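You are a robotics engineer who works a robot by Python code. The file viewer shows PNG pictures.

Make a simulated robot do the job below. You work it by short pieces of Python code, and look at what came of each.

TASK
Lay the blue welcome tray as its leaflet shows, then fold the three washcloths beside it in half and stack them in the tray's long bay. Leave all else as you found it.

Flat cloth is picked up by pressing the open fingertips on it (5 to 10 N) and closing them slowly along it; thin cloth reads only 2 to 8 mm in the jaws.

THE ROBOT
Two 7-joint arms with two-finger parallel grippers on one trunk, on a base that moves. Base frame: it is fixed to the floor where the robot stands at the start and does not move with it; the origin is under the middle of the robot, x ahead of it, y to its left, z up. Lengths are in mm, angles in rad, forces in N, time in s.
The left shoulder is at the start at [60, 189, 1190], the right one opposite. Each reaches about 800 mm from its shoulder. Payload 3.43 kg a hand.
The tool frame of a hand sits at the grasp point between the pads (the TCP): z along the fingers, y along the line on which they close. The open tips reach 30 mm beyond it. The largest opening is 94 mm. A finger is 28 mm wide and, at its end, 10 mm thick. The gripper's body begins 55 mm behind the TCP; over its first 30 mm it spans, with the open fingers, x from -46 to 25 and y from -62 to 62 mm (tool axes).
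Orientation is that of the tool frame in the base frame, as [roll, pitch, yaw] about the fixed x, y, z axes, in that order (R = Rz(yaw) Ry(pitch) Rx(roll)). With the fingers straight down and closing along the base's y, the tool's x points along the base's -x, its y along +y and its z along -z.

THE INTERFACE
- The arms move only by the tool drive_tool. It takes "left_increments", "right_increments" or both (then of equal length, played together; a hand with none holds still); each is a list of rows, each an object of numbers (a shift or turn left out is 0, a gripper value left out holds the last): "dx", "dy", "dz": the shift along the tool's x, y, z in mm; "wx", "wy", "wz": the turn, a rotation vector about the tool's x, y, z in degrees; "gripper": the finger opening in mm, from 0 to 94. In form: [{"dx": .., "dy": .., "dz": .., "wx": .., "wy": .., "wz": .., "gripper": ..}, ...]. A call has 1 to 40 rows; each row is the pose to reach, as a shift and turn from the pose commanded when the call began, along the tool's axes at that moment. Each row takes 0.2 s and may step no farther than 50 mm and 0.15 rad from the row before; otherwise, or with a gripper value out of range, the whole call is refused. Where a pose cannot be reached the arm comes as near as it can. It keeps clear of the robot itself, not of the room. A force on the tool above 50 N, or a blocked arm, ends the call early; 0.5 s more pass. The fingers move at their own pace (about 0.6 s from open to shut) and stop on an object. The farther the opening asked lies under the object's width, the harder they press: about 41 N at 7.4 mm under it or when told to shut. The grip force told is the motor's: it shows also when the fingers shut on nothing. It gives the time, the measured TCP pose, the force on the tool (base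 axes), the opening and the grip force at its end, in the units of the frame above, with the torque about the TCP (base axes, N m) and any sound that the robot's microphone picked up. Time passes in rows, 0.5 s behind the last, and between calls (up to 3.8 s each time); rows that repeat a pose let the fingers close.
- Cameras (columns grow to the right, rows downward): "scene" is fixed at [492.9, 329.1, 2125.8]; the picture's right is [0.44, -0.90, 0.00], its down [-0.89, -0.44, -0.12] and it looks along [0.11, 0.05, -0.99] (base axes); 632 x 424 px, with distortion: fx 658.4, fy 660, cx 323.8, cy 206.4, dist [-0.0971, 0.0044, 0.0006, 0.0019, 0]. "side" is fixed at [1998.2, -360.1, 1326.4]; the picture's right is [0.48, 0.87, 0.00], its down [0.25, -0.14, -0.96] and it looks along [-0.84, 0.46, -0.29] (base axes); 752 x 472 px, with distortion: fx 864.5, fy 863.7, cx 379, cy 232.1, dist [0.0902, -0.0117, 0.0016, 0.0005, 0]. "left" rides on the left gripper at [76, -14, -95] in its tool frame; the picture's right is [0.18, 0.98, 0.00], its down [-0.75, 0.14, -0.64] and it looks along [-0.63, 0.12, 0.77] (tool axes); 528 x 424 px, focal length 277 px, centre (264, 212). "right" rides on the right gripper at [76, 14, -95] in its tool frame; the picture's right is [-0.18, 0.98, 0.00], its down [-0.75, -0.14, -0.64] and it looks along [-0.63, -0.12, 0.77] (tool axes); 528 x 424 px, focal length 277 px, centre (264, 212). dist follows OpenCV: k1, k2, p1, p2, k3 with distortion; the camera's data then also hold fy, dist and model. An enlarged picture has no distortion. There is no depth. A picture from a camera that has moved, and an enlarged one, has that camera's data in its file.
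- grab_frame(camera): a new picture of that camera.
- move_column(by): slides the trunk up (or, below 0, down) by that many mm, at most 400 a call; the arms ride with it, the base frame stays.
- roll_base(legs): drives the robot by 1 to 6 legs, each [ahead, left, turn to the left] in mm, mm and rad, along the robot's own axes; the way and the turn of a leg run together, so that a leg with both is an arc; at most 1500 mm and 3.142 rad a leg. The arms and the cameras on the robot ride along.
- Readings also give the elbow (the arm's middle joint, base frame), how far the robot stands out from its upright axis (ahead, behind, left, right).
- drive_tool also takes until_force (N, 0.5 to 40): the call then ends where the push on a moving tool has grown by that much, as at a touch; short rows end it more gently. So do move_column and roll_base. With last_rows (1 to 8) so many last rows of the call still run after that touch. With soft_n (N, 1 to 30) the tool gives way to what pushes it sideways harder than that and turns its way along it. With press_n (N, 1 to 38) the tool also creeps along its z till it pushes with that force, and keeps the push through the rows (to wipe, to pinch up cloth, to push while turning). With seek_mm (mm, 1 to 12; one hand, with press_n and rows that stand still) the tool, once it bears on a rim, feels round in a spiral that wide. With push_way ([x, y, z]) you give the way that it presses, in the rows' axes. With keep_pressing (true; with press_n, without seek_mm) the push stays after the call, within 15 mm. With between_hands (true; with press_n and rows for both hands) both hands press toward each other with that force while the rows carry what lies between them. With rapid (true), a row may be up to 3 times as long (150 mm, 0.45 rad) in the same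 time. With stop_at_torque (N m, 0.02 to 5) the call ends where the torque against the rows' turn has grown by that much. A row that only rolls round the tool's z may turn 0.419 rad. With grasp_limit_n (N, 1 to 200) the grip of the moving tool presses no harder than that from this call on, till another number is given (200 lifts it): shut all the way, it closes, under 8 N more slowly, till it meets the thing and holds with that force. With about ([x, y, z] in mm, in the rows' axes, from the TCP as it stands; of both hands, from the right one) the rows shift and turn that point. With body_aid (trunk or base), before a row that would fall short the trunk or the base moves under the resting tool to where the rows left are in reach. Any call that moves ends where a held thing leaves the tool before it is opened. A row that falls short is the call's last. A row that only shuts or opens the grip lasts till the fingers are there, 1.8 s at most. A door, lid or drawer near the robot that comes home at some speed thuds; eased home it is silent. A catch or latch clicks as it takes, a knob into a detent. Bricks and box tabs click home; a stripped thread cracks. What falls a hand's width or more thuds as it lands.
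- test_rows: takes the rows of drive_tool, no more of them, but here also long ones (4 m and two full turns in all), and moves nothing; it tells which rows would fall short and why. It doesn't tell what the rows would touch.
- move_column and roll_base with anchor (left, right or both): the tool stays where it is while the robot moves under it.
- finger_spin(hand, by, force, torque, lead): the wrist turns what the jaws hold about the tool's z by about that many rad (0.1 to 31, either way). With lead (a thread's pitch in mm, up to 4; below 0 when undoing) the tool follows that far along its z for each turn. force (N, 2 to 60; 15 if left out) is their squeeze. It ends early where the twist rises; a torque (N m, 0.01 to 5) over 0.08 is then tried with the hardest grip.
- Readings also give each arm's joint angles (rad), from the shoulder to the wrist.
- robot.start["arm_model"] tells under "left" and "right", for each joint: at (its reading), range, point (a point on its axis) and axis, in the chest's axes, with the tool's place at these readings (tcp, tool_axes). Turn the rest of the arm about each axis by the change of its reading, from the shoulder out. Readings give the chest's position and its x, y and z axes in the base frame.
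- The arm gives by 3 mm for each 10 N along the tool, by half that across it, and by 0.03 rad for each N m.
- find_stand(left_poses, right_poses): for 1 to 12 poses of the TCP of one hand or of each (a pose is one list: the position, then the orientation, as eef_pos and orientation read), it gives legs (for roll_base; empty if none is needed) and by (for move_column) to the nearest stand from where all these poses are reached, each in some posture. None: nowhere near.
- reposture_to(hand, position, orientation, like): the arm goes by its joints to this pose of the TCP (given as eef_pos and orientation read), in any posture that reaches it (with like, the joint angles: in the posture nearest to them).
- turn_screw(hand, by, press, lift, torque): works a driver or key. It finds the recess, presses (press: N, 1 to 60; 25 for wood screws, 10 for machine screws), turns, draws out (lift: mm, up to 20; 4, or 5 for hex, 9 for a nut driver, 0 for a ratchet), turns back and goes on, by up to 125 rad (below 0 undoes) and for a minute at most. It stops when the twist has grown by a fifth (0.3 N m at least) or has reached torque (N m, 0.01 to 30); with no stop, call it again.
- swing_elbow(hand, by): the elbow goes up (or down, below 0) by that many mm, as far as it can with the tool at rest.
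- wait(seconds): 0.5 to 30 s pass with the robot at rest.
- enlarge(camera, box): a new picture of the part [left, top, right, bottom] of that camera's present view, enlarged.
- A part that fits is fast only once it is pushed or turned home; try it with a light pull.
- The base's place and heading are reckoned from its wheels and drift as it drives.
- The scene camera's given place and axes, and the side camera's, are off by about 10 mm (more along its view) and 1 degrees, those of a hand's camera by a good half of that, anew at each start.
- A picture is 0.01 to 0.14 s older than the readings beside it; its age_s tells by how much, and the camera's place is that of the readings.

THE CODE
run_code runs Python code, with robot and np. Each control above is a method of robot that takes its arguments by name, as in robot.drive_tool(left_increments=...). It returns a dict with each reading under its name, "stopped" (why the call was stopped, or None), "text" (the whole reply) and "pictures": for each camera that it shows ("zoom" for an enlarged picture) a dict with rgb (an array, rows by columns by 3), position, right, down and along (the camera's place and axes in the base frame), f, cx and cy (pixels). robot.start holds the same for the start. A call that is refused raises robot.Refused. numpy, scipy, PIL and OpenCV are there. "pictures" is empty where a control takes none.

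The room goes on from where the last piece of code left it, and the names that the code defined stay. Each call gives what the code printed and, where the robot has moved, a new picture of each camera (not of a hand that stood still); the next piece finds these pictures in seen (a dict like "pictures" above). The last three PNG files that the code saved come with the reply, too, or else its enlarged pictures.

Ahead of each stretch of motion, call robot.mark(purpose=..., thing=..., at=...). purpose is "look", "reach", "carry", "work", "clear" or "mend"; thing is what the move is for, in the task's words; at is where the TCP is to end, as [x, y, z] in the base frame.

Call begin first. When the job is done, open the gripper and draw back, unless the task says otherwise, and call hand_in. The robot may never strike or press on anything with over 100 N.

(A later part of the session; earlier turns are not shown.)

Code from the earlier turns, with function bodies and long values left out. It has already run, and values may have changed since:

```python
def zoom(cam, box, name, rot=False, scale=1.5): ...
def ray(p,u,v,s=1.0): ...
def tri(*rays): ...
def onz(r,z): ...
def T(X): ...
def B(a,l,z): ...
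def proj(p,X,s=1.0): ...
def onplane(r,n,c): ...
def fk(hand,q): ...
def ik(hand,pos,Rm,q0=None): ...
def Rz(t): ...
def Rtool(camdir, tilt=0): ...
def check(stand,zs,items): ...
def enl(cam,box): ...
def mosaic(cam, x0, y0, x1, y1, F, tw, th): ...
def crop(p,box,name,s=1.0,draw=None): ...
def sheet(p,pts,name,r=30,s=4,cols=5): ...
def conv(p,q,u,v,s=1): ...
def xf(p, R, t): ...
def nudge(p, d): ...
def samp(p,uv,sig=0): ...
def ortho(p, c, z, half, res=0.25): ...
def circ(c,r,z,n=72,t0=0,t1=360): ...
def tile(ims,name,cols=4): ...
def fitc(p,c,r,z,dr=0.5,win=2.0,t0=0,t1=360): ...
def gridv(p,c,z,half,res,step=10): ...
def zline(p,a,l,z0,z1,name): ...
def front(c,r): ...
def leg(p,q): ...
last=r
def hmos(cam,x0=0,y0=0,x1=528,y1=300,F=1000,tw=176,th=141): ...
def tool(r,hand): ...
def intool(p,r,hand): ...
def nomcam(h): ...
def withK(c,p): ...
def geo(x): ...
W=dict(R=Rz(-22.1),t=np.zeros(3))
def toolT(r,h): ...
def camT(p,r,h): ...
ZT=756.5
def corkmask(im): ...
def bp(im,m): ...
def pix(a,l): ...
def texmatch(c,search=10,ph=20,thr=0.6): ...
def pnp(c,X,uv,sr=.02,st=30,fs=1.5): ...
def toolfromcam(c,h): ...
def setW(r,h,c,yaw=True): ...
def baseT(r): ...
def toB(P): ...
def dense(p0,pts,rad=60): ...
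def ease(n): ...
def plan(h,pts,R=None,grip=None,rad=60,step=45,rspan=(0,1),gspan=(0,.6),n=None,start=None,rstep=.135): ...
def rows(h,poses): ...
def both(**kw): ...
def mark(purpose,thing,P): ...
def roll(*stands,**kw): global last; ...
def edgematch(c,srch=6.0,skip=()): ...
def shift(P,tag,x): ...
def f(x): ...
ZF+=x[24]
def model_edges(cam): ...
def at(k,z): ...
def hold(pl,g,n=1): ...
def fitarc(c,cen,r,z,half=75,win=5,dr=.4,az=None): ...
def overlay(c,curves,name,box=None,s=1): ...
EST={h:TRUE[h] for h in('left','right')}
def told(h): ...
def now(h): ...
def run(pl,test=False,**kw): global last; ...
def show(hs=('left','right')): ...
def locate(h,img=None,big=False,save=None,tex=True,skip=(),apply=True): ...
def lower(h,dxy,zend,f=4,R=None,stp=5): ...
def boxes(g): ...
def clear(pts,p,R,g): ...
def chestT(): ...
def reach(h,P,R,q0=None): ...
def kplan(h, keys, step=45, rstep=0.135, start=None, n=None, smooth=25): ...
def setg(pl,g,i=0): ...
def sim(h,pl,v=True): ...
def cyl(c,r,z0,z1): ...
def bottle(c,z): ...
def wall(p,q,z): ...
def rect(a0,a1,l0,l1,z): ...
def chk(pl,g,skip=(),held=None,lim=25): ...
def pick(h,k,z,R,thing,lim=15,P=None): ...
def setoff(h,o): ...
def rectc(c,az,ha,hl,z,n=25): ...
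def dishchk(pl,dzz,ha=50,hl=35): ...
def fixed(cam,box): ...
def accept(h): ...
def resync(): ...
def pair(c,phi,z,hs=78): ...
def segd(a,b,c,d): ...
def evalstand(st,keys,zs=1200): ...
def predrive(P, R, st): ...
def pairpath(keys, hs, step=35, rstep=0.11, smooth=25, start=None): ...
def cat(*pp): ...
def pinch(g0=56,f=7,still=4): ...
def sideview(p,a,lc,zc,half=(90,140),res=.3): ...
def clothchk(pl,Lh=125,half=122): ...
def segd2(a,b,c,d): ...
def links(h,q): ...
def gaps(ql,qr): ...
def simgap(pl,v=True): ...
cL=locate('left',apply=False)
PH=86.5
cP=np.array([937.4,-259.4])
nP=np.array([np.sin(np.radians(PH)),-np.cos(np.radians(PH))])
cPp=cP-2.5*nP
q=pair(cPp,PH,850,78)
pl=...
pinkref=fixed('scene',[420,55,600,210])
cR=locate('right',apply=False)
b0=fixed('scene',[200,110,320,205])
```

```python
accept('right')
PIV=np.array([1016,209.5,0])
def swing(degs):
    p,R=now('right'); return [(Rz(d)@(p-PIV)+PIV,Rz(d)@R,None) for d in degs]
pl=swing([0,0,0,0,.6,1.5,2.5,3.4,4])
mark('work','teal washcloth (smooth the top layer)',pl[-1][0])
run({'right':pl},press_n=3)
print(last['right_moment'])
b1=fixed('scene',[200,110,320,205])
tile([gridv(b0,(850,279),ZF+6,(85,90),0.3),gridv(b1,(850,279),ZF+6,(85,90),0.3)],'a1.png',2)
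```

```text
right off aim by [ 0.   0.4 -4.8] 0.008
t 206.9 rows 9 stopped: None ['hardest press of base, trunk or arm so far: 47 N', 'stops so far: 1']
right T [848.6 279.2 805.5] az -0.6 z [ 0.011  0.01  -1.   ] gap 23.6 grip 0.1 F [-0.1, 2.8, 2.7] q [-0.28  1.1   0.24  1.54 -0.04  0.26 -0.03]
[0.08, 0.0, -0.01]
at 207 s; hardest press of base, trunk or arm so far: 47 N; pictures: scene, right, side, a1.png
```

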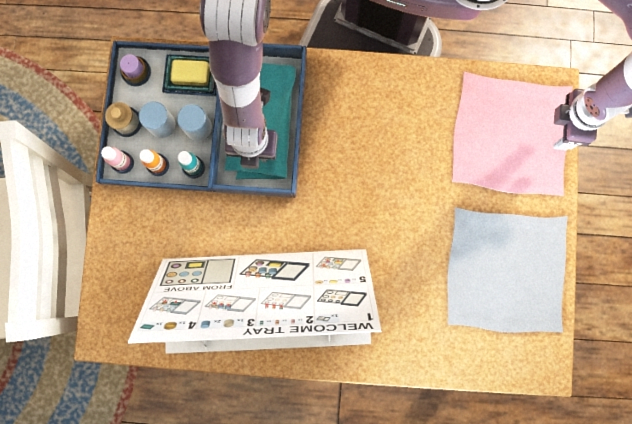

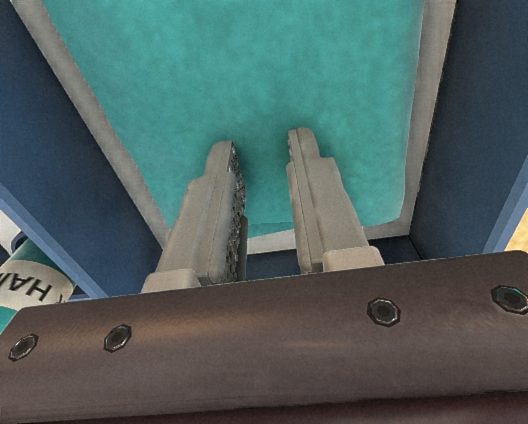

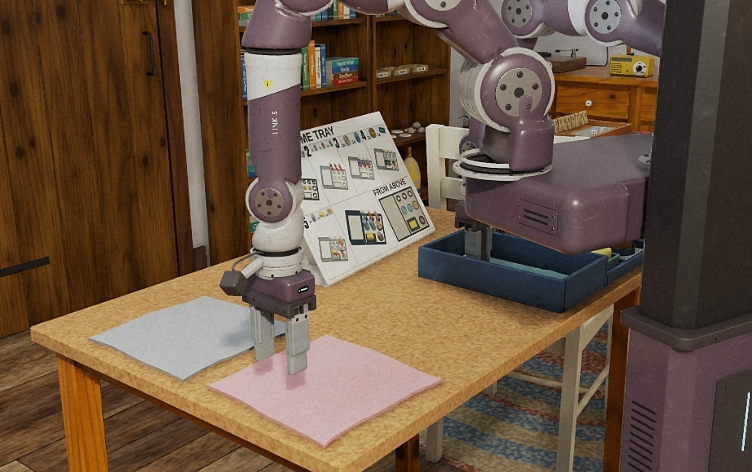

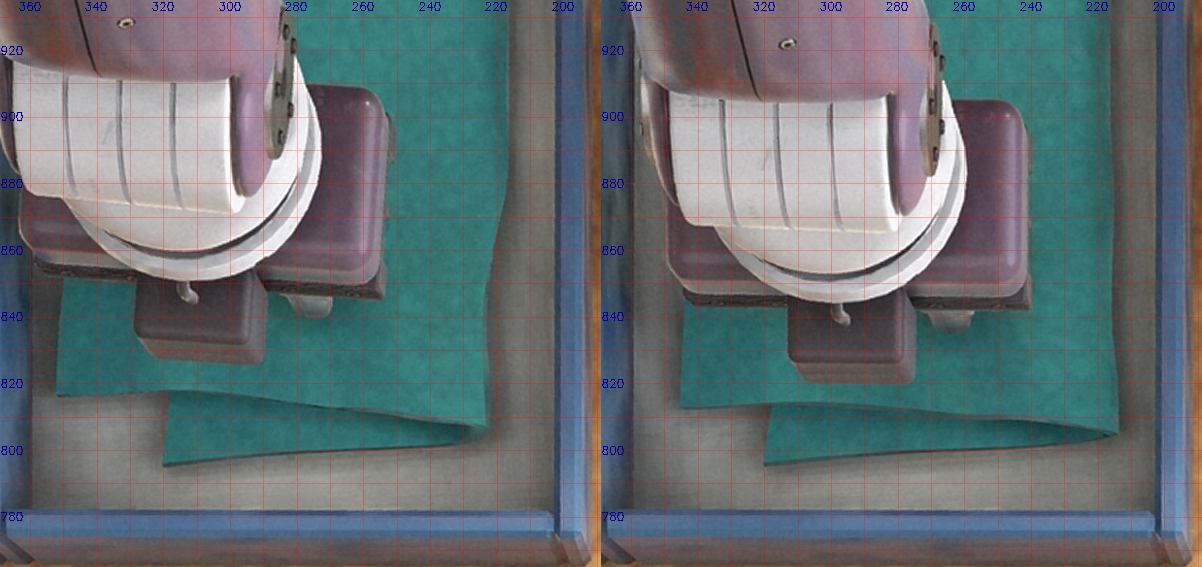

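```python
p,R=now('right'); EST['right']=(p,Rtool(-0.3))
ds=[.8,2,3.2,4.4,5.4,6]
pl=[(P+np.array([-4*d/6,0,0]),R_,None) for (P,R_,_),d in zip(swing(ds),ds)]
print(pl[-1][0])
mark('work','teal washcloth (smooth the top layer)',pl[-1][0])
run({'right':pl},press_n=3)
b2=fixed('scene',[190,25,340,205])
b1=fixed('scene',[200,110,320,205])
tile([gridv(b1,(850,279),ZF+6,(85,90),0.3),gridv(b2,(922,279),ZF+6,(160,90),0.55)],'a1.png',2)
```

```text
[838.21229492 261.31194648 805.46407114]
t 208.4 rows 6 stopped: None ['hardest press of base, trunk or arm so far: 47 N', 'stops so far: 1']
right T [838.4 261.5 805.2] az 5.5 z [ 0.009  0.002 -1.   ] gap 23.6 grip 0.0 F [0.2, 3.1, 3.6] q [-0.32  1.12  0.23  1.51 -0.01  0.29 -0.12]
at 208 s; hardest press of base, trunk or arm so far: 47 N; pictures: scene, right, side, a1.png
```

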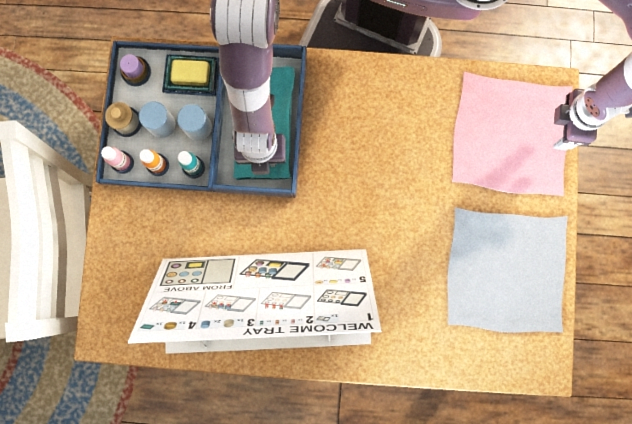

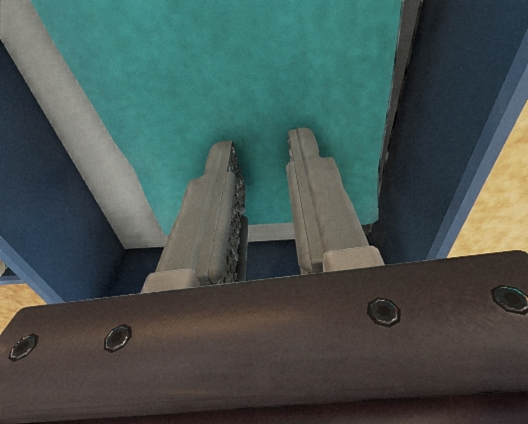

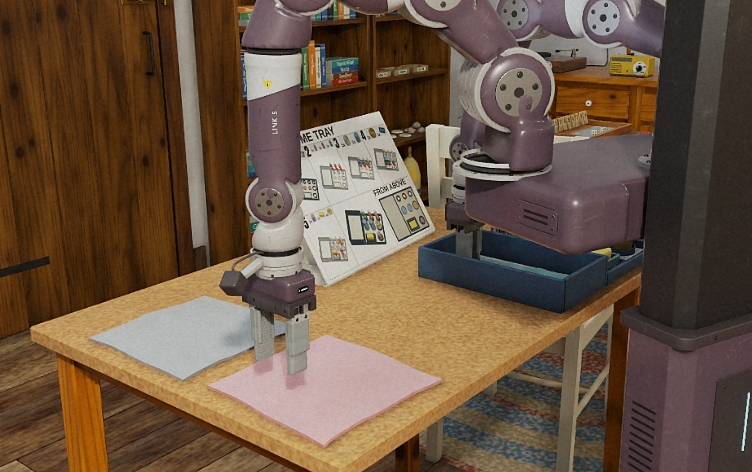

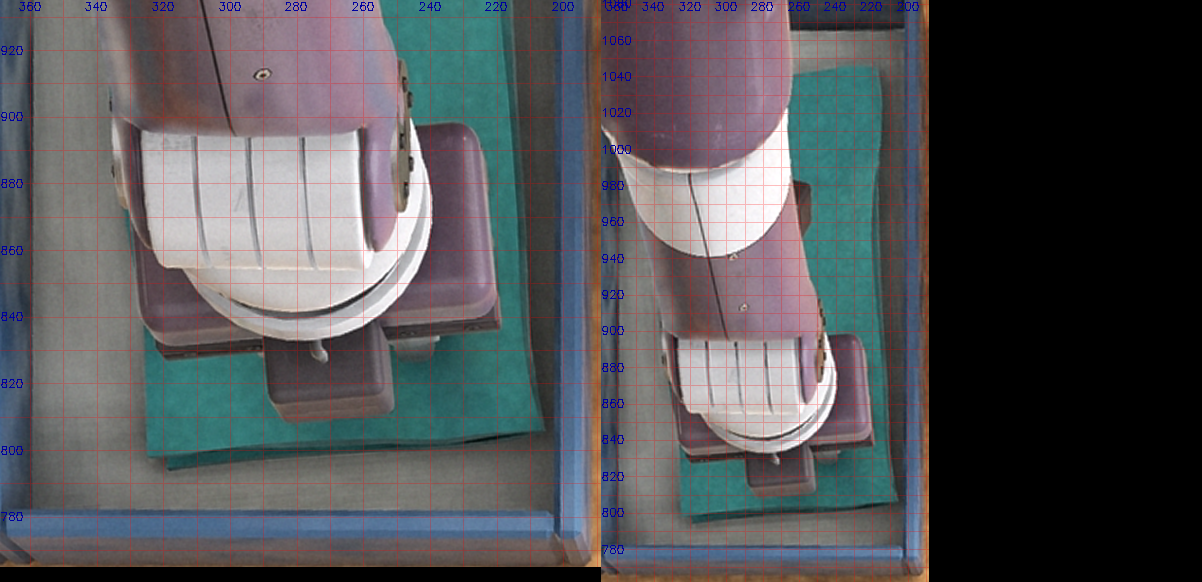

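```python
print(told('left')[0].round(1), now('left')[0].round(1))
cL=locate('left',apply=False,save='a2.png')
tile([gridv(cL,(932,-340),ZT+3,(140,70),0.3),gridv(pinkref,(932,-340),ZT+3,(140,70),0.3)],'a1.png',2)
```

```text
[ 927.7 -337.3  853.4] [ 927.7 -337.3  853.3]
left edges 0 (-1.00) tex 85 (0.19) true [ 932.5 -342.   852.5] corr [ 4.8 -4.7 -0.9] rot [-0.46  0.4   0.36] sd [0.2 0.2 0.1] z [-0.001 -0.013 -1.   ]
at 208 s; hardest press of base, trunk or arm so far: 47 N; pictures: a2.png, a1.png
```

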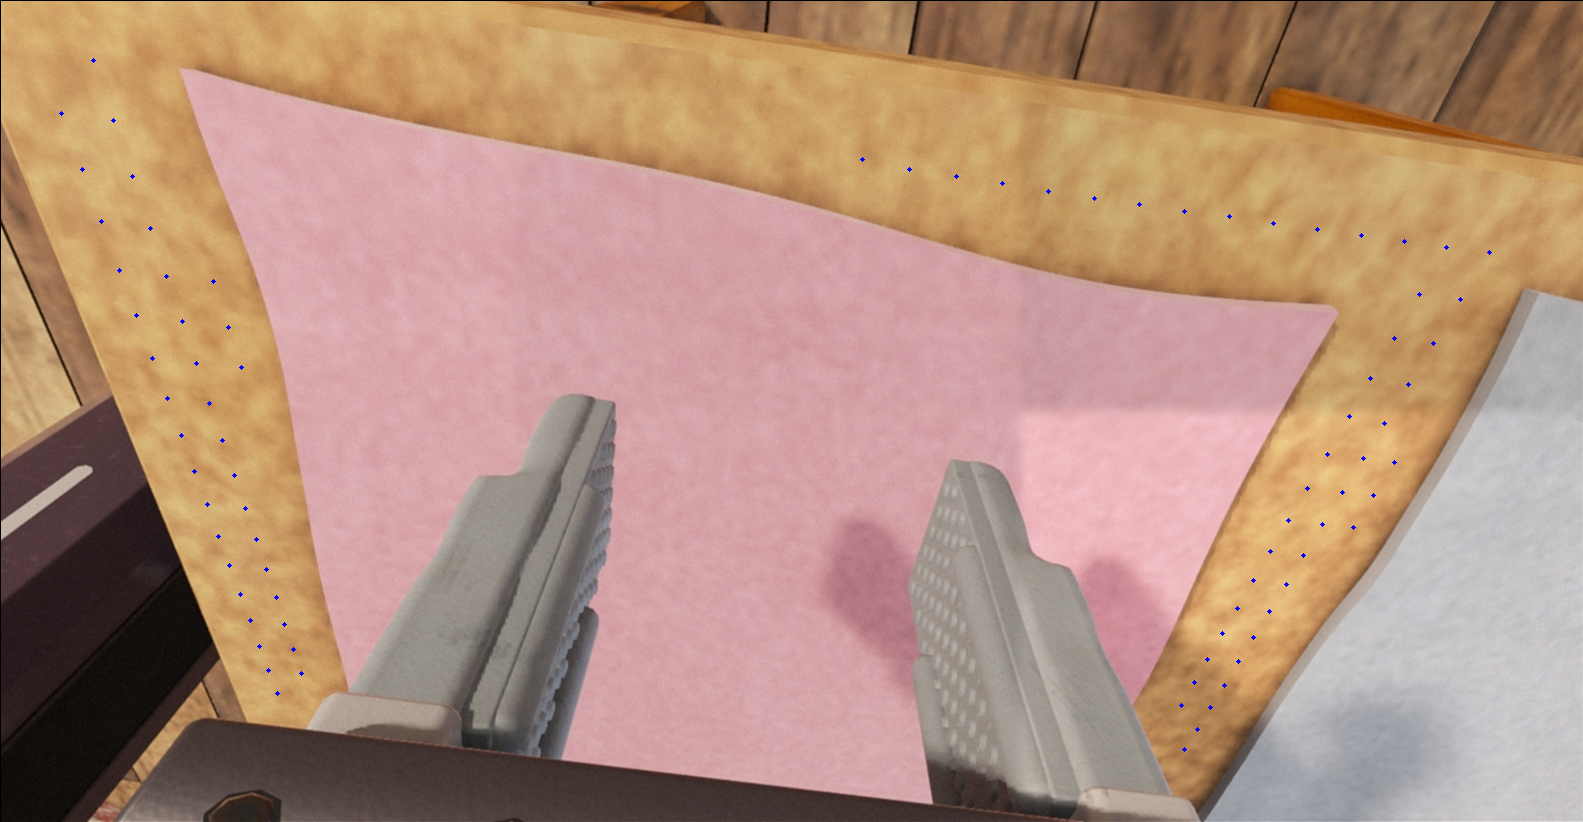

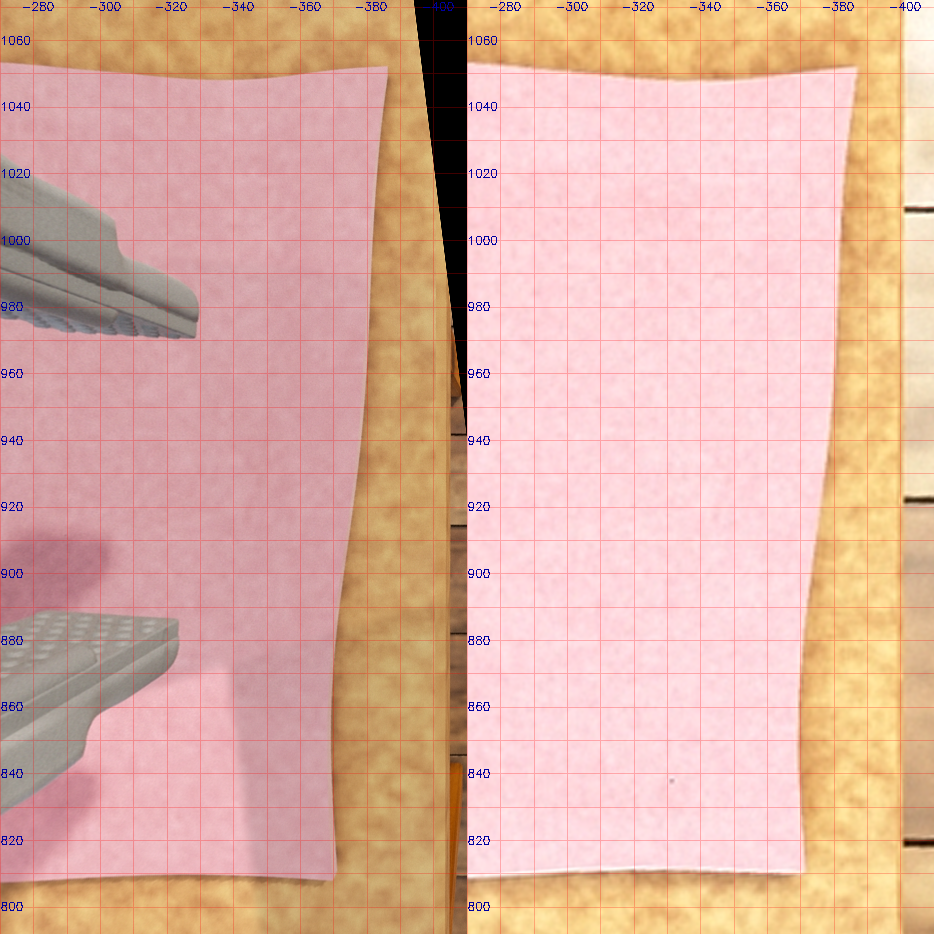

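```python
accept('left')
def evals(st,keys,zs=1192,v=True):
    Rb=Rz(st[2]); o=np.array([st[0],st[1],zs]); worst=999; mj=-9
    for nm,c,phi,z in keys:
        pr_=pair(c,phi,z); s=nm.ljust(7); Q={}
        for h in('left','right'):
            pos=Rb.T@(pr_[h][0]-o); q,e=ik(h,pos,Rb.T@pr_[h][1]); Q[h]=q
            s+=f" {h[0]} {pos[:2].round(0)} e{e:3.0f} j4 {q[3]:.2f} j6 {q[5]:.2f} j7 {q[6]:.2f}|"
        G=gaps(Q['left'],Q['right']); A=links('left',Q['left']);B=links('right',Q['right'])
        sh=min(min(segd2(A[0]-[0,0,100],A[0]+[0,0,20],B[j],B[j+1]) for j in(0,1)),min(segd2(B[0]-[0,0,100],B[0]+[0,0,20],A[j],A[j+1]) for j in(0,1)))
        if v: print(s,'gap %d sh %d'%(G[:2,:2].min(),sh))
def legclear(st,hs=260):
    Rb=Rz(st[2]); P=np.array([[a,l,0] for a in(1012,1060) for l in(-368,-321,552,594)]+[[a,l,0] for a in(436,484) for l in(-368,-321)],float)
    q=(P-[st[0],st[1],0])@Rb; d=np.linalg.norm(np.maximum(np.abs(q[:,:2])-hs,0),axis=1).min()
    col=np.array([[-103,-110,0],[-103,110,0]])@Rb.T+[st[0],st[1],0]
    return round(d),round(col[:,0].min()-1096)
for st in [(1248.7,53.6,159.7),(1240,20,175),(1240,-10,180),(1230,-30,185)]:
    print(st,legclear(st)); evals(st,[('pinch',cPp,PH,792),('lift',cPp,PH,925)])
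lay=[('hi',(922,345),0,957),('mid',(922,288),0,868),('low',(922,231),0,813)]
for st in [(1248.7,53.6,159.7),(1190,-30,135),(1170,-10,135),(1150,-20,130),(1200,0,140),(1150,0,140),(1140,-10,125)]:
    print(st,legclear(st)); evals(st,lay)
```

```text
(1248.7, 53.6, 159.7) (157, 211)
pinch   l [163. 477.] e  0 j4 1.57 j6 0.00 j7 0.26| r [208. 328.] e  0 j4 0.40 j6 0.92 j7 -0.57| gap 132 sh 104
lift    l [163. 477.] e  0 j4 2.20 j6 0.11 j7 -2.50| r [208. 328.] e  0 j4 0.85 j6 0.92 j7 -0.57| gap 102 sh 105
(1240, 20, 175) (95, 237)
pinch   l [278. 383.] e  0 j4 1.50 j6 0.00 j7 1.18| r [282. 227.] e  0 j4 1.07 j6 0.52 j7 -0.52| gap 155 sh 177
lift    l [278. 383.] e  0 j4 1.94 j6 0.17 j7 -2.27| r [282. 227.] e  2 j4 1.42 j6 0.61 j7 -0.52| gap 155 sh 183
(1240, -10, 180) (51, 247)
pinch   l [310. 327.] e  0 j4 1.47 j6 -0.00 j7 -0.90| r [300. 171.] e  0 j4 1.28 j6 0.37 j7 -0.53| gap 155 sh 209
lift    l [310. 327.] e  0 j4 2.27 j6 0.05 j7 -2.15| r [300. 171.] e  0 j4 1.53 j6 0.52 j7 -0.53| gap 155 sh 214
(1230, -30, 185) (11, 227)
pinch   l [325. 280.] e  0 j4 1.45 j6 -0.00 j7 -0.96| r [302. 126.] e  0 j4 1.39 j6 0.25 j7 -0.51| gap 155 sh 231
lift    l [325. 280.] e  0 j4 2.18 j6 0.06 j7 -2.07| r [302. 126.] e  0 j4 1.56 j6 0.45 j7 -0.51| gap 155 sh 233
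(1248.7, 53.6, 159.7) (157, 211)
hi      l [ 481. -133.] e  0 j4 1.07 j6 0.90 j7 -2.14| r [ 334. -187.] e  0 j4 2.51 j6 0.09 j7 -0.33| gap 136 sh 306
mid     l [461. -79.] e  0 j4 1.22 j6 0.60 j7 -2.20| r [ 315. -134.] e  0 j4 2.24 j6 -0.17 j7 -0.14| gap 122 sh 316
low     l [441. -26.] e  0 j4 1.11 j6 0.45 j7 -2.28| r [295. -80.] e  0 j4 1.99 j6 -0.22 j7 0.08| gap 106 sh 329
(1190, -30, 135) (38, 89)
hi      l [510. -21.] e  0 j4 1.59 j6 0.76 j7 -1.93| r [ 400. -131.] e  0 j4 1.98 j6 0.33 j7 -0.61| gap 150 sh 346
mid     l [470.  20.] e  0 j4 1.33 j6 0.48 j7 -1.97| r [359. -91.] e  0 j4 1.75 j6 0.12 j7 -0.46| gap 152 sh 350
low     l [429.  60.] e  0 j4 1.39 j6 0.27 j7 -2.03| r [319. -50.] e  0 j4 1.50 j6 0.05 j7 -0.28| gap 153 sh 335
(1170, -10, 135) (38, 69)
hi      l [482. -21.] e  0 j4 1.62 j6 0.66 j7 -1.90| r [ 371. -131.] e  0 j4 2.05 j6 0.26 j7 -0.59| gap 151 sh 345
mid     l [441.  20.] e  0 j4 1.66 j6 0.35 j7 -1.95| r [331. -91.] e  0 j4 1.94 j6 -0.00 j7 -0.64| gap 152 sh 348
low     l [401.  60.] e  0 j4 1.97 j6 0.08 j7 -2.02| r [291. -50.] e  0 j4 1.74 j6 -0.10 j7 -0.25| gap 147 sh 327
(1150, -20, 130) (2, 36)
hi      l [476.  -0.] e  0 j4 1.70 j6 0.62 j7 -1.85| r [ 376. -120.] e  0 j4 1.53 j6 0.48 j7 -0.65| gap 153 sh 350
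mid     l [433.  36.] e  0 j4 1.52 j6 0.35 j7 -1.89| r [332. -83.] e  0 j4 1.72 j6 0.10 j7 -0.49| gap 154 sh 352
low     l [389.  73.] e  0 j4 1.89 j6 0.04 j7 -1.97| r [289. -46.] e  0 j4 1.73 j6 -0.09 j7 -0.32| gap 152 sh 324
(1200, 0, 140) (76, 112)
hi      l [494. -35.] e  0 j4 1.43 j6 0.73 j7 -1.97| r [ 375. -136.] e  0 j4 2.10 j6 0.25 j7 -0.52| gap 149 sh 341
mid     l [458.   8.] e  0 j4 1.85 j6 0.41 j7 -2.02| r [338. -92.] e  0 j4 1.98 j6 -0.00 j7 -0.54| gap 148 sh 346
low     l [421.  52.] e  0 j4 1.43 j6 0.25 j7 -2.09| r [302. -48.] e  0 j4 1.60 j6 -0.02 j7 -0.20| gap 150 sh 329
(1150, 0, 140) (44, 62)
hi      l [456. -68.] e  0 j4 1.55 j6 0.67 j7 -1.87| r [ 337. -168.] e  0 j4 2.11 j6 0.19 j7 -0.61| gap 152 sh 328
mid     l [420. -24.] e  0 j4 1.48 j6 0.39 j7 -1.92| r [ 300. -124.] e  0 j4 1.68 j6 0.07 j7 -0.42| gap 153 sh 330
low     l [383.  20.] e  0 j4 1.76 j6 0.11 j7 -1.98| r [263. -81.] e  0 j4 2.49 j6 -0.41 j7 -0.21| gap 92 sh 334
(1140, -10, 125) (0, 13)
hi      l [461.  39.] e  0 j4 1.60 j6 0.56 j7 -1.83| r [371. -89.] e  0 j4 1.43 j6 0.53 j7 -0.64| gap 153 sh 359
mid     l [414.  72.] e  0 j4 1.88 j6 0.20 j7 -1.87| r [324. -56.] e  0 j4 1.70 j6 0.11 j7 -0.49| gap 155 sh 345
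low     l [367. 104.] e  0 j4 1.91 j6 -0.04 j7 -1.88| r [278. -24.] e  0 j4 1.67 j6 -0.06 j7 -0.31| gap 155 sh 302
at 208 s; hardest press of base, trunk or arm so far: 47 N; pictures: none, as the robot has not moved
```

```python
SP=(1240,10,178)
q=pair(cPp,PH,845,78)
Pp,Rp=predrive(q['right'][0],q['right'][1],SP); print(Pp.round(0))
p,R=now('right'); EST['right']=(p,Rtool(5.7))
pl=plan('right',[(p[0],p[1],885),(880,110,885),Pp],R=Rp,grip=56,rad=40,step=42,rspan=(.2,1),gspan=(.25,1))
simgap({'right':pl}); chk(pl[:4],24); chk(pl[3:],56); run({'right':pl},test=True)
print([ (x[0].round(0).tolist(),x[2]) for x in pl])
```

```text
[903. -34. 845.]
arm gap [360 361 358 349 337 323 298 271 246 221 205 197]
 jL [ 1.22  0.66  0.61  1.85 -0.29  0.03 -2.21] jR [-1.03  1.09  0.16  1.45 -0.    0.44 -0.51] max j6 0.03 0.44
clearance {}
clearance {}
12 rows: every row is in reach
[([838.0, 262.0, 819.0], None), ([838.0, 261.0, 847.0], None), ([843.0, 244.0, 880.0], None), ([853.0, 210.0, 885.0], 56), ([862.0, 175.0, 885.0], 56), ([872.0, 140.0, 885.0], 56), ([880.0, 105.0, 882.0], 56), ([887.0, 70.0, 874.0], 56), ([892.0, 35.0, 864.0], 56), ([898.0, 1.0, 855.0], 56), ([902.0, -22.0, 848.0], 56), ([903.0, -34.0, 845.0], 56)]
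at 208 s; hardest press of base, trunk or arm so far: 47 N; pictures: scene, side
```

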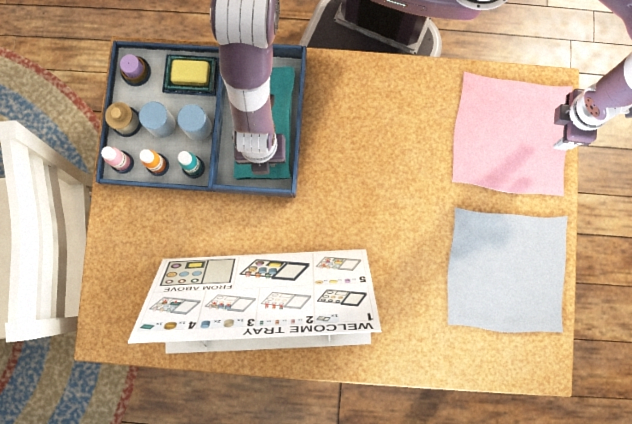

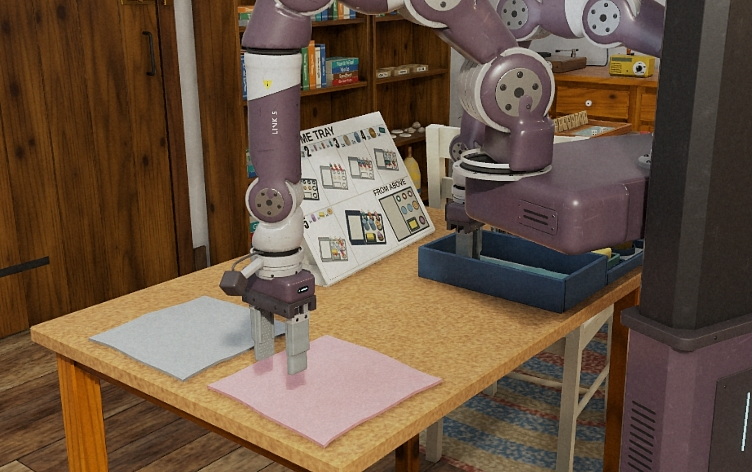

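```python
mark('reach','pink washcloth',q['right'][0])
run({'right':pl})
b2=fixed('scene',[190,25,340,205])
tile([gridv(b2,(922,279),ZF+6,(160,90),0.35)],'a1.png',1)
roll(SP,anchor='left'); resync()
print(last['left_elbow'],last['right_elbow'])
cL=locate('left',big=True,apply=False); cR=locate('right',big=True,apply=False,save='a2.png')
```

```text
t 211.4 rows 12 stopped: None ['hardest press of base, trunk or arm so far: 47 N', 'stops so far: 1']
right T [903.7 -35.1 843.6] az 68.1 z [ 0.003  0.004 -1.   ] gap 55.6 grip 0.0 F [0.2, -0.2, 0.0] q [-1.03  1.07  0.2   1.43 -0.    0.44 -0.51]
None [1241.5    8.5  178.4] ['robot x, y, heading: [1171.1, 466.5, -2.789]', 'hardest press of base, trunk or arm so far: 47 N', 'stops so far: 1']
left T [ 934.6 -345.1  852.5] az -93.4 z [ 0.013 -0.007 -1.   ] gap 55.8 grip 0.0 F [-0.1, 0.1, 0.0] q [ 0.59  0.52  0.82  1.75 -0.24  0.05 -1.96]
right T [ 940.  -183.9  843.5] az 86.7 z [ 0.002  0.005 -1.   ] gap 55.6 grip 0.1 F [0.2, -0.3, -0.2] q [-1.03  1.07  0.2   1.43 -0.    0.44 -0.51]
[1037.9, 70.1, 1318.0] [991.8, 324.0, 1266.9]
left edges 0 (-1.00) tex 85 (0.21) true [ 933.6 -344.1  852.6] corr [-0.9  1.   0.2] rot [-0.29  0.48  0.32] sd [0.2 0.2 0.1] z [ 0.005 -0.012 -1.   ]
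right edges 0 (-1.00) tex 54 (0.16) true [ 943.9 -186.   843.6] corr [ 4.  -2.1  0.1] rot [-0.23  0.28  0.22] sd [0.3 0.2 0.1] z [-0.003  0.001 -1.   ]
at 215 s; hardest press of base, trunk or arm so far: 47 N; pictures: scene, right, left, side, a1.png, a2.png
```

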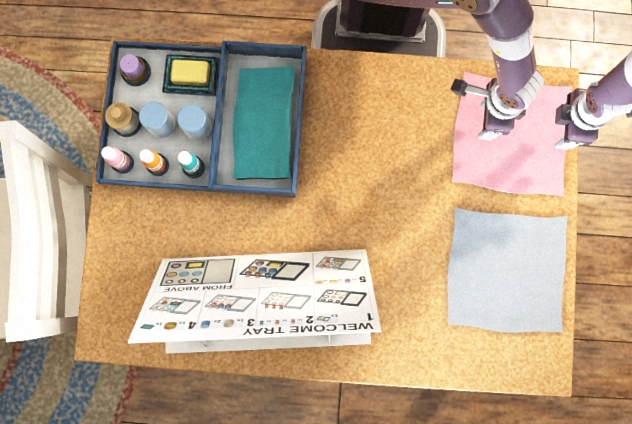

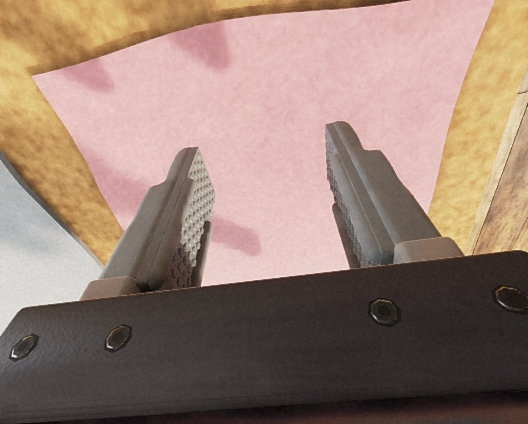

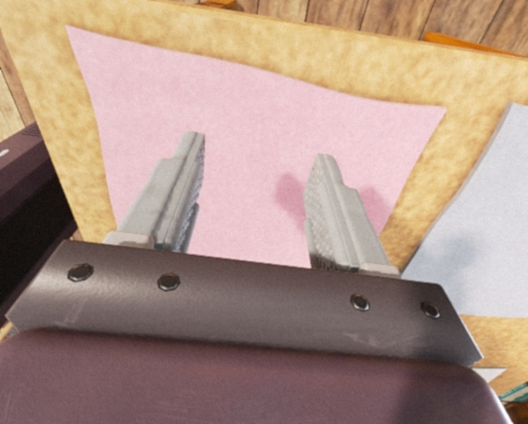

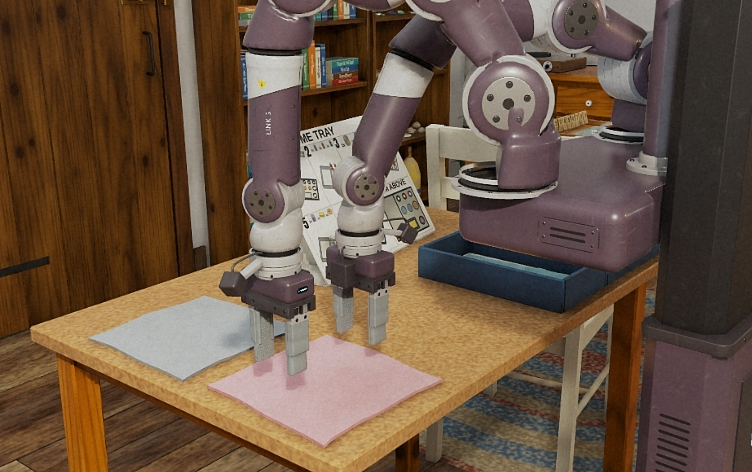

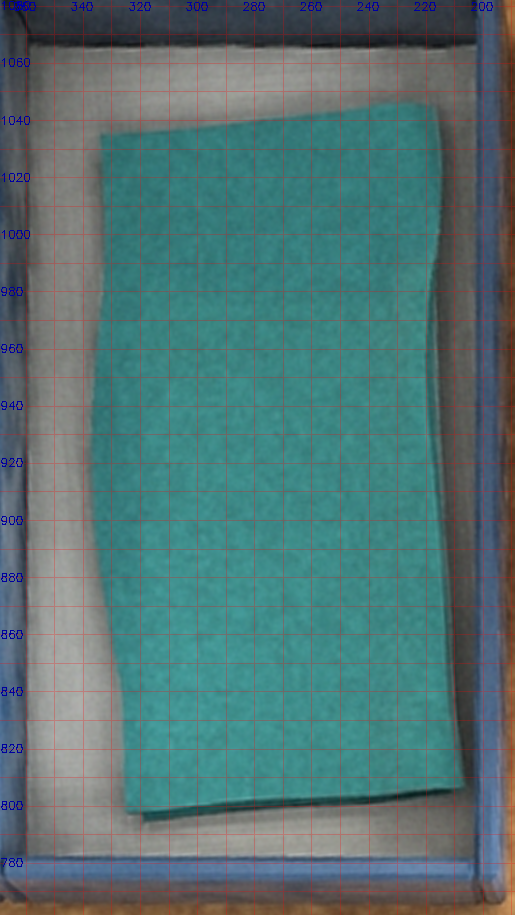

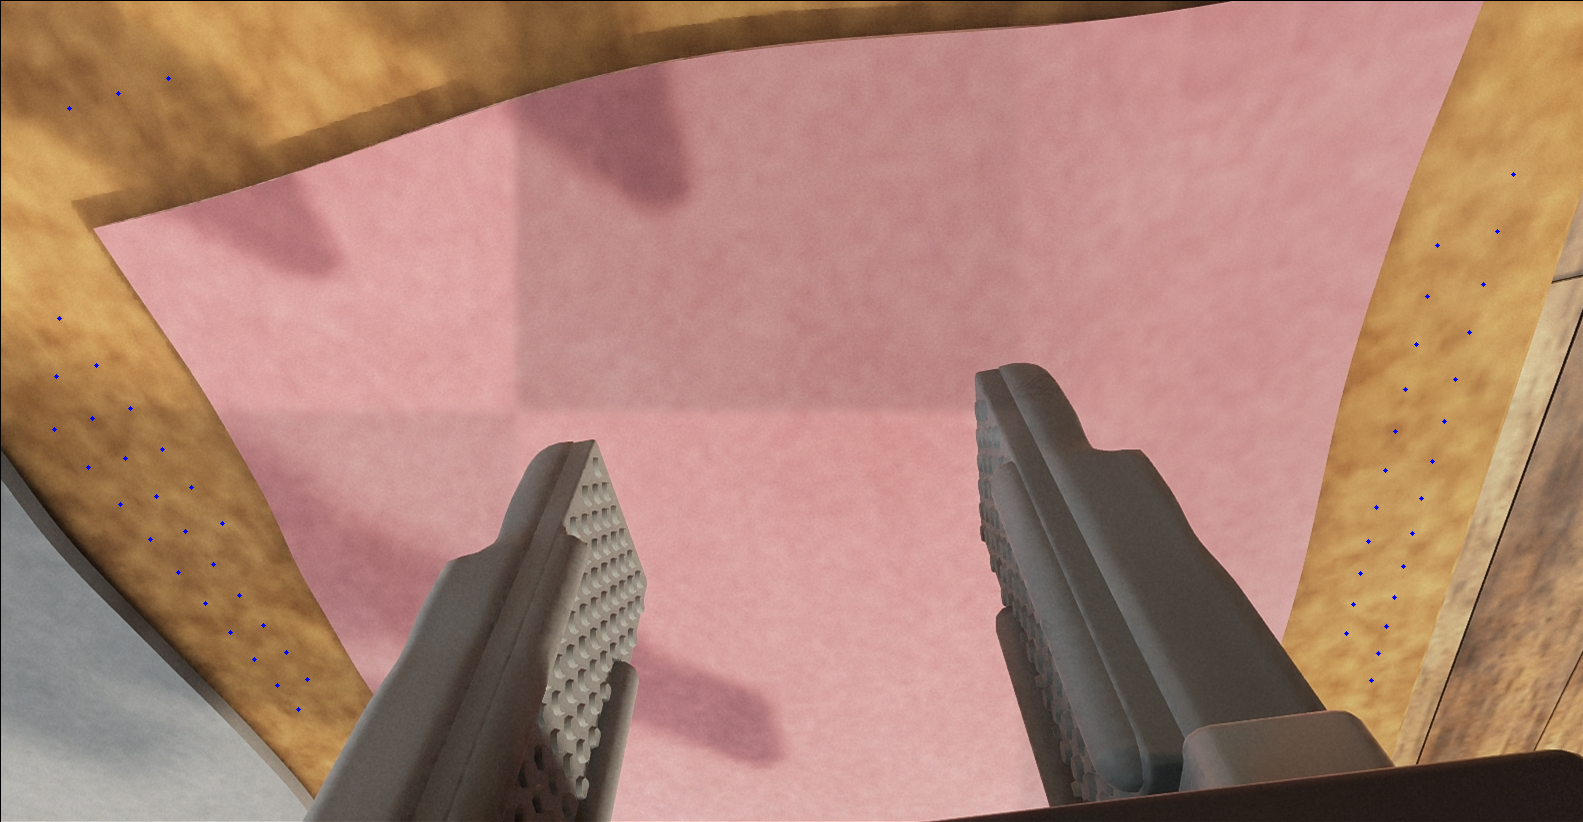

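```python
accept('left'); accept('right')
q=pair(cPp,PH,794.5,78)
pl=both(**{h:dict(pts=[q[h][0]+[0,0,18],q[h][0]],R=q[h][1],rad=15,step=16,rspan=(0,.6)) for h in q})
mark('reach','pink washcloth',q['right'][0])
run(pl)
print(last['left_moment'],last['right_moment'])
cL=locate('left',apply=False); cR=locate('right',apply=False)
print({h:q[h][0].round(1) for h in q})
```

```text
t 216.4 rows 6 stopped: None ['hardest press of base, trunk or arm so far: 47 N', 'stops so far: 1']
right T [ 939.7 -181.6  794.4] az 86.3 z [ 0.004  0.005 -1.   ] gap 55.6 grip 0.1 F [0.0, -0.8, 0.5] q [-1.02  1.21  0.21  1.33  0.    0.4  -0.51]
left T [ 930.7 -336.2  794.8] az -93.8 z [ 0.009  0.004 -1.   ] gap 55.8 grip 0.1 F [-0.1, 0.0, 0.3] q [ 0.57  0.66  0.95  1.54 -0.25  0.   -1.94]
[0.0, -0.05, 0.0] [0.03, 0.03, 0.0]
left edges 0 (-1.00) tex 36 (0.27) true [ 931.2 -336.4  794.4] corr [ 0.4 -0.2 -0.4] rot [-0.13  0.46  0.27] sd [0.2 0.2 0.2] z [ 0.001  0.002 -1.   ]
right edges 0 (-1.00) tex 12 (0.16) true [ 939.4 -182.2  794.7] corr [-0.4 -0.6  0.3] rot [-0.    0.31  0.15] sd [0.5 0.7 0.5] z [-0.002  0.005 -1.   ]
{'right': array([ 939.7, -181.4,  794.5]), 'left': array([ 930.1, -337.1,  794.5])}
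at 216 s; hardest press of base, trunk or arm so far: 47 N; pictures: scene, right, left, side, 730_zoom.png, 731_zoom.png, 732_zoom.png
```

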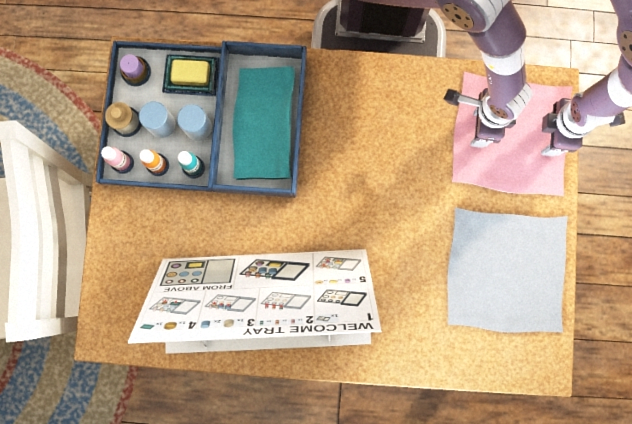

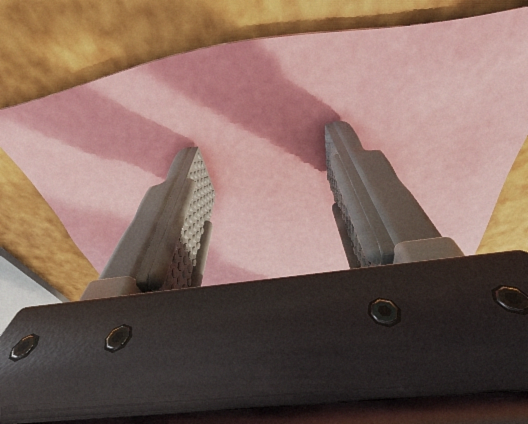

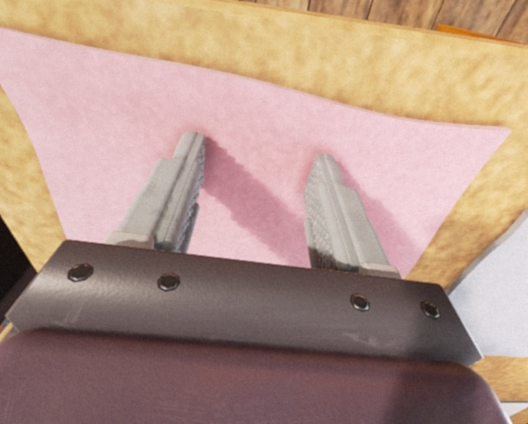

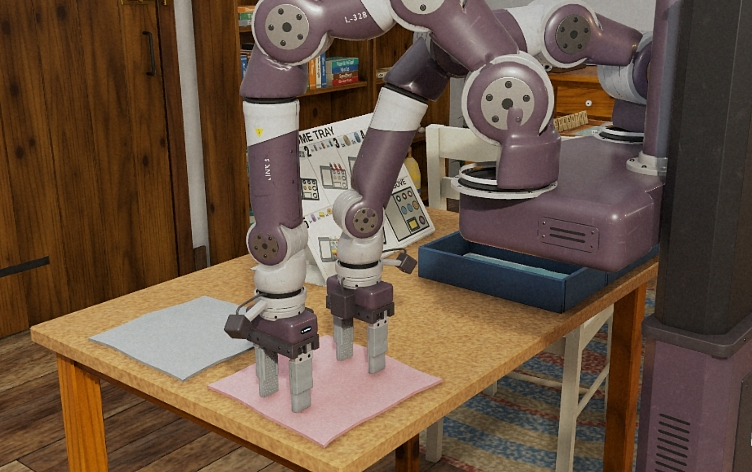

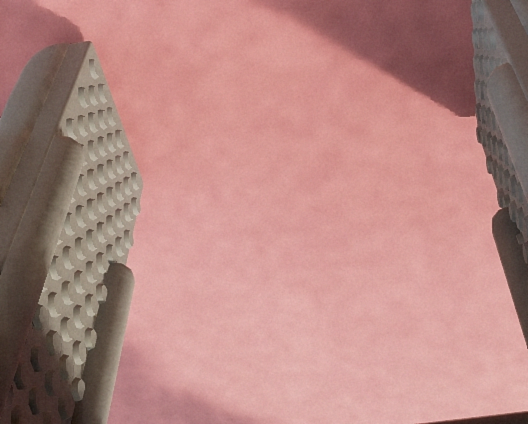

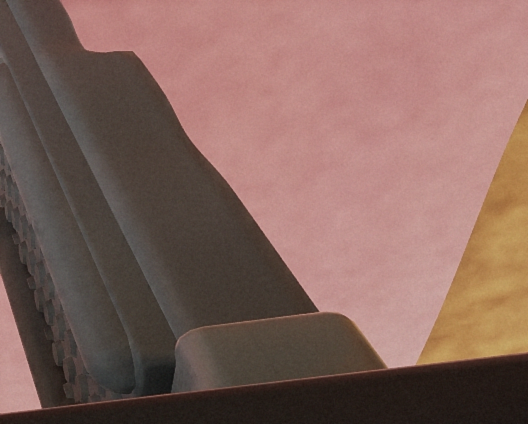

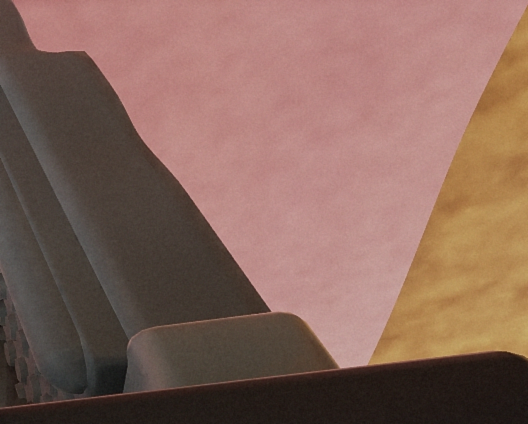

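```python
accept('left'); accept('right')
def FM(h): return W['R']@np.array(last[h+'_ft_force']),W['R']@np.array(last[h+'_moment'])
Z0={h:FM(h) for h in q}
mark('reach','pink washcloth (pinch)',q['right'][0])
run({h:[(np.r_[q[h][0][:2],now(h)[0][2]-1],q[h][1],None)]*4 for h in q},press_n=8)
def bal():
    for h in q:
        F,M=FM(h); F=F-Z0[h][0]; M=M-Z0[h][1]; Mt=M+np.cross([0,0,30e-3],F)
        print(h,'F',F.round(1),'M',M.round(3),'centre of pressure a,l',(np.array([-Mt[1],Mt[0]])/F[2]*1000).round(1))
bal()
```

```text
t 217.3 rows 4 stopped: None ['hardest press of base, trunk or arm so far: 47 N', 'stops so far: 1']
right T [ 939.5 -181.8  792.8] az 86.2 z [ 0.003 -0.007 -1.   ] gap 55.6 grip 0.1 F [1.5, -1.4, 9.8] q [-1.01  1.21  0.21  1.33  0.02  0.38 -0.53]
left T [ 931.  -336.5  792.3] az -93.8 z [ 0.009  0.006 -1.   ] gap 55.8 grip 0.0 F [-0.2, 2.8, 8.0] q [ 0.58  0.68  0.94  1.53 -0.26  0.   -1.94]
right F [ 1.2 -1.1  9.3] M [-0.028 -0.097  0.   ] centre of pressure a,l [6.6 0.6]
left F [0.9 2.6 7.7] M [ 0.072 -0.007  0.   ] centre of pressure a,l [-2.7 -0.9]
at 217 s; hardest press of base, trunk or arm so far: 47 N; pictures: scene, side
```

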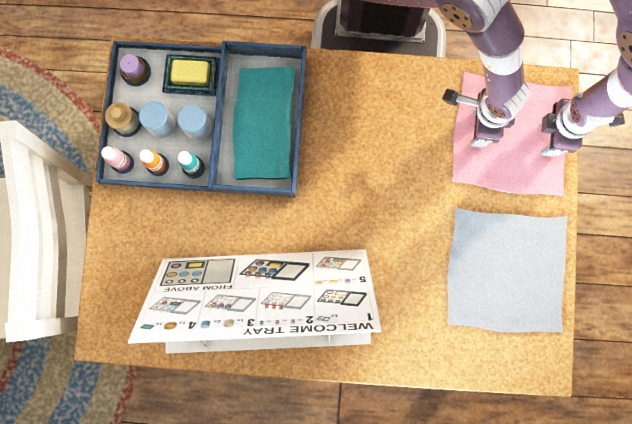

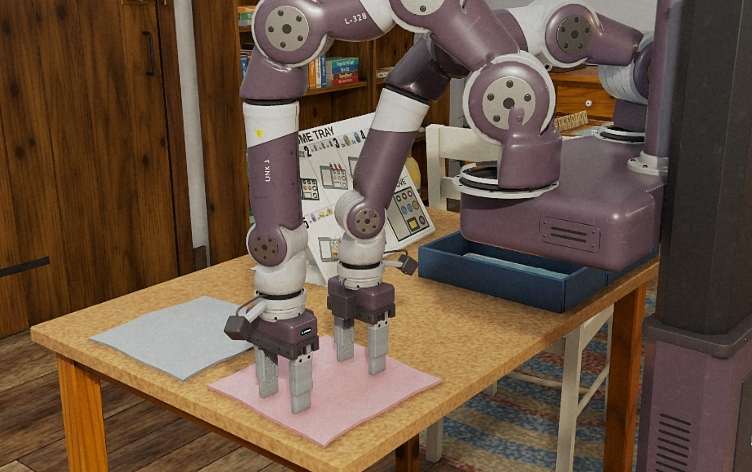

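```python
for h in q: EST[h]=(now(h)[0],q[h][1])
pinch(56,8,0); bal()
pk=fixed('scene',[420,55,600,210]); 
tile([gridv(pinkref,cP,ZT+3,150,0.5),gridv(pk,cP,ZT+3,150,0.5)],'a1.png',2)
```

```text
t 225.5 rows 9 stopped: None ['hardest press of base, trunk or arm so far: 47 N', 'stops so far: 1']
right T [ 940.6 -181.5  793.3] az 86.3 z [ 0.008 -0.006 -1.   ] gap 7.8 grip 12.5 F [1.0, 0.5, 8.1] q [-1.01  1.21  0.22  1.33  0.03  0.39 -0.55]
left T [ 931.8 -336.5  792.4] az -93.8 z [ 0.009 -0.001 -1.   ] gap 6.6 grip 7.4 F [3.6, 0.8, 8.1] q [ 0.57  0.64  1.01  1.48 -0.26  0.02 -1.93]
right F [1.4 0.8 7.6] M [-0.043 -0.08   0.03 ] centre of pressure a,l [ 4.9 -8.9]
left F [ 3.7 -0.6  7.8] M [-0.045 -0.111 -0.02 ] centre of pressure a,l [-0.1 -3.3]
at 226 s; hardest press of base, trunk or arm so far: 47 N; pictures: scene, right, left, side, a1.png
```

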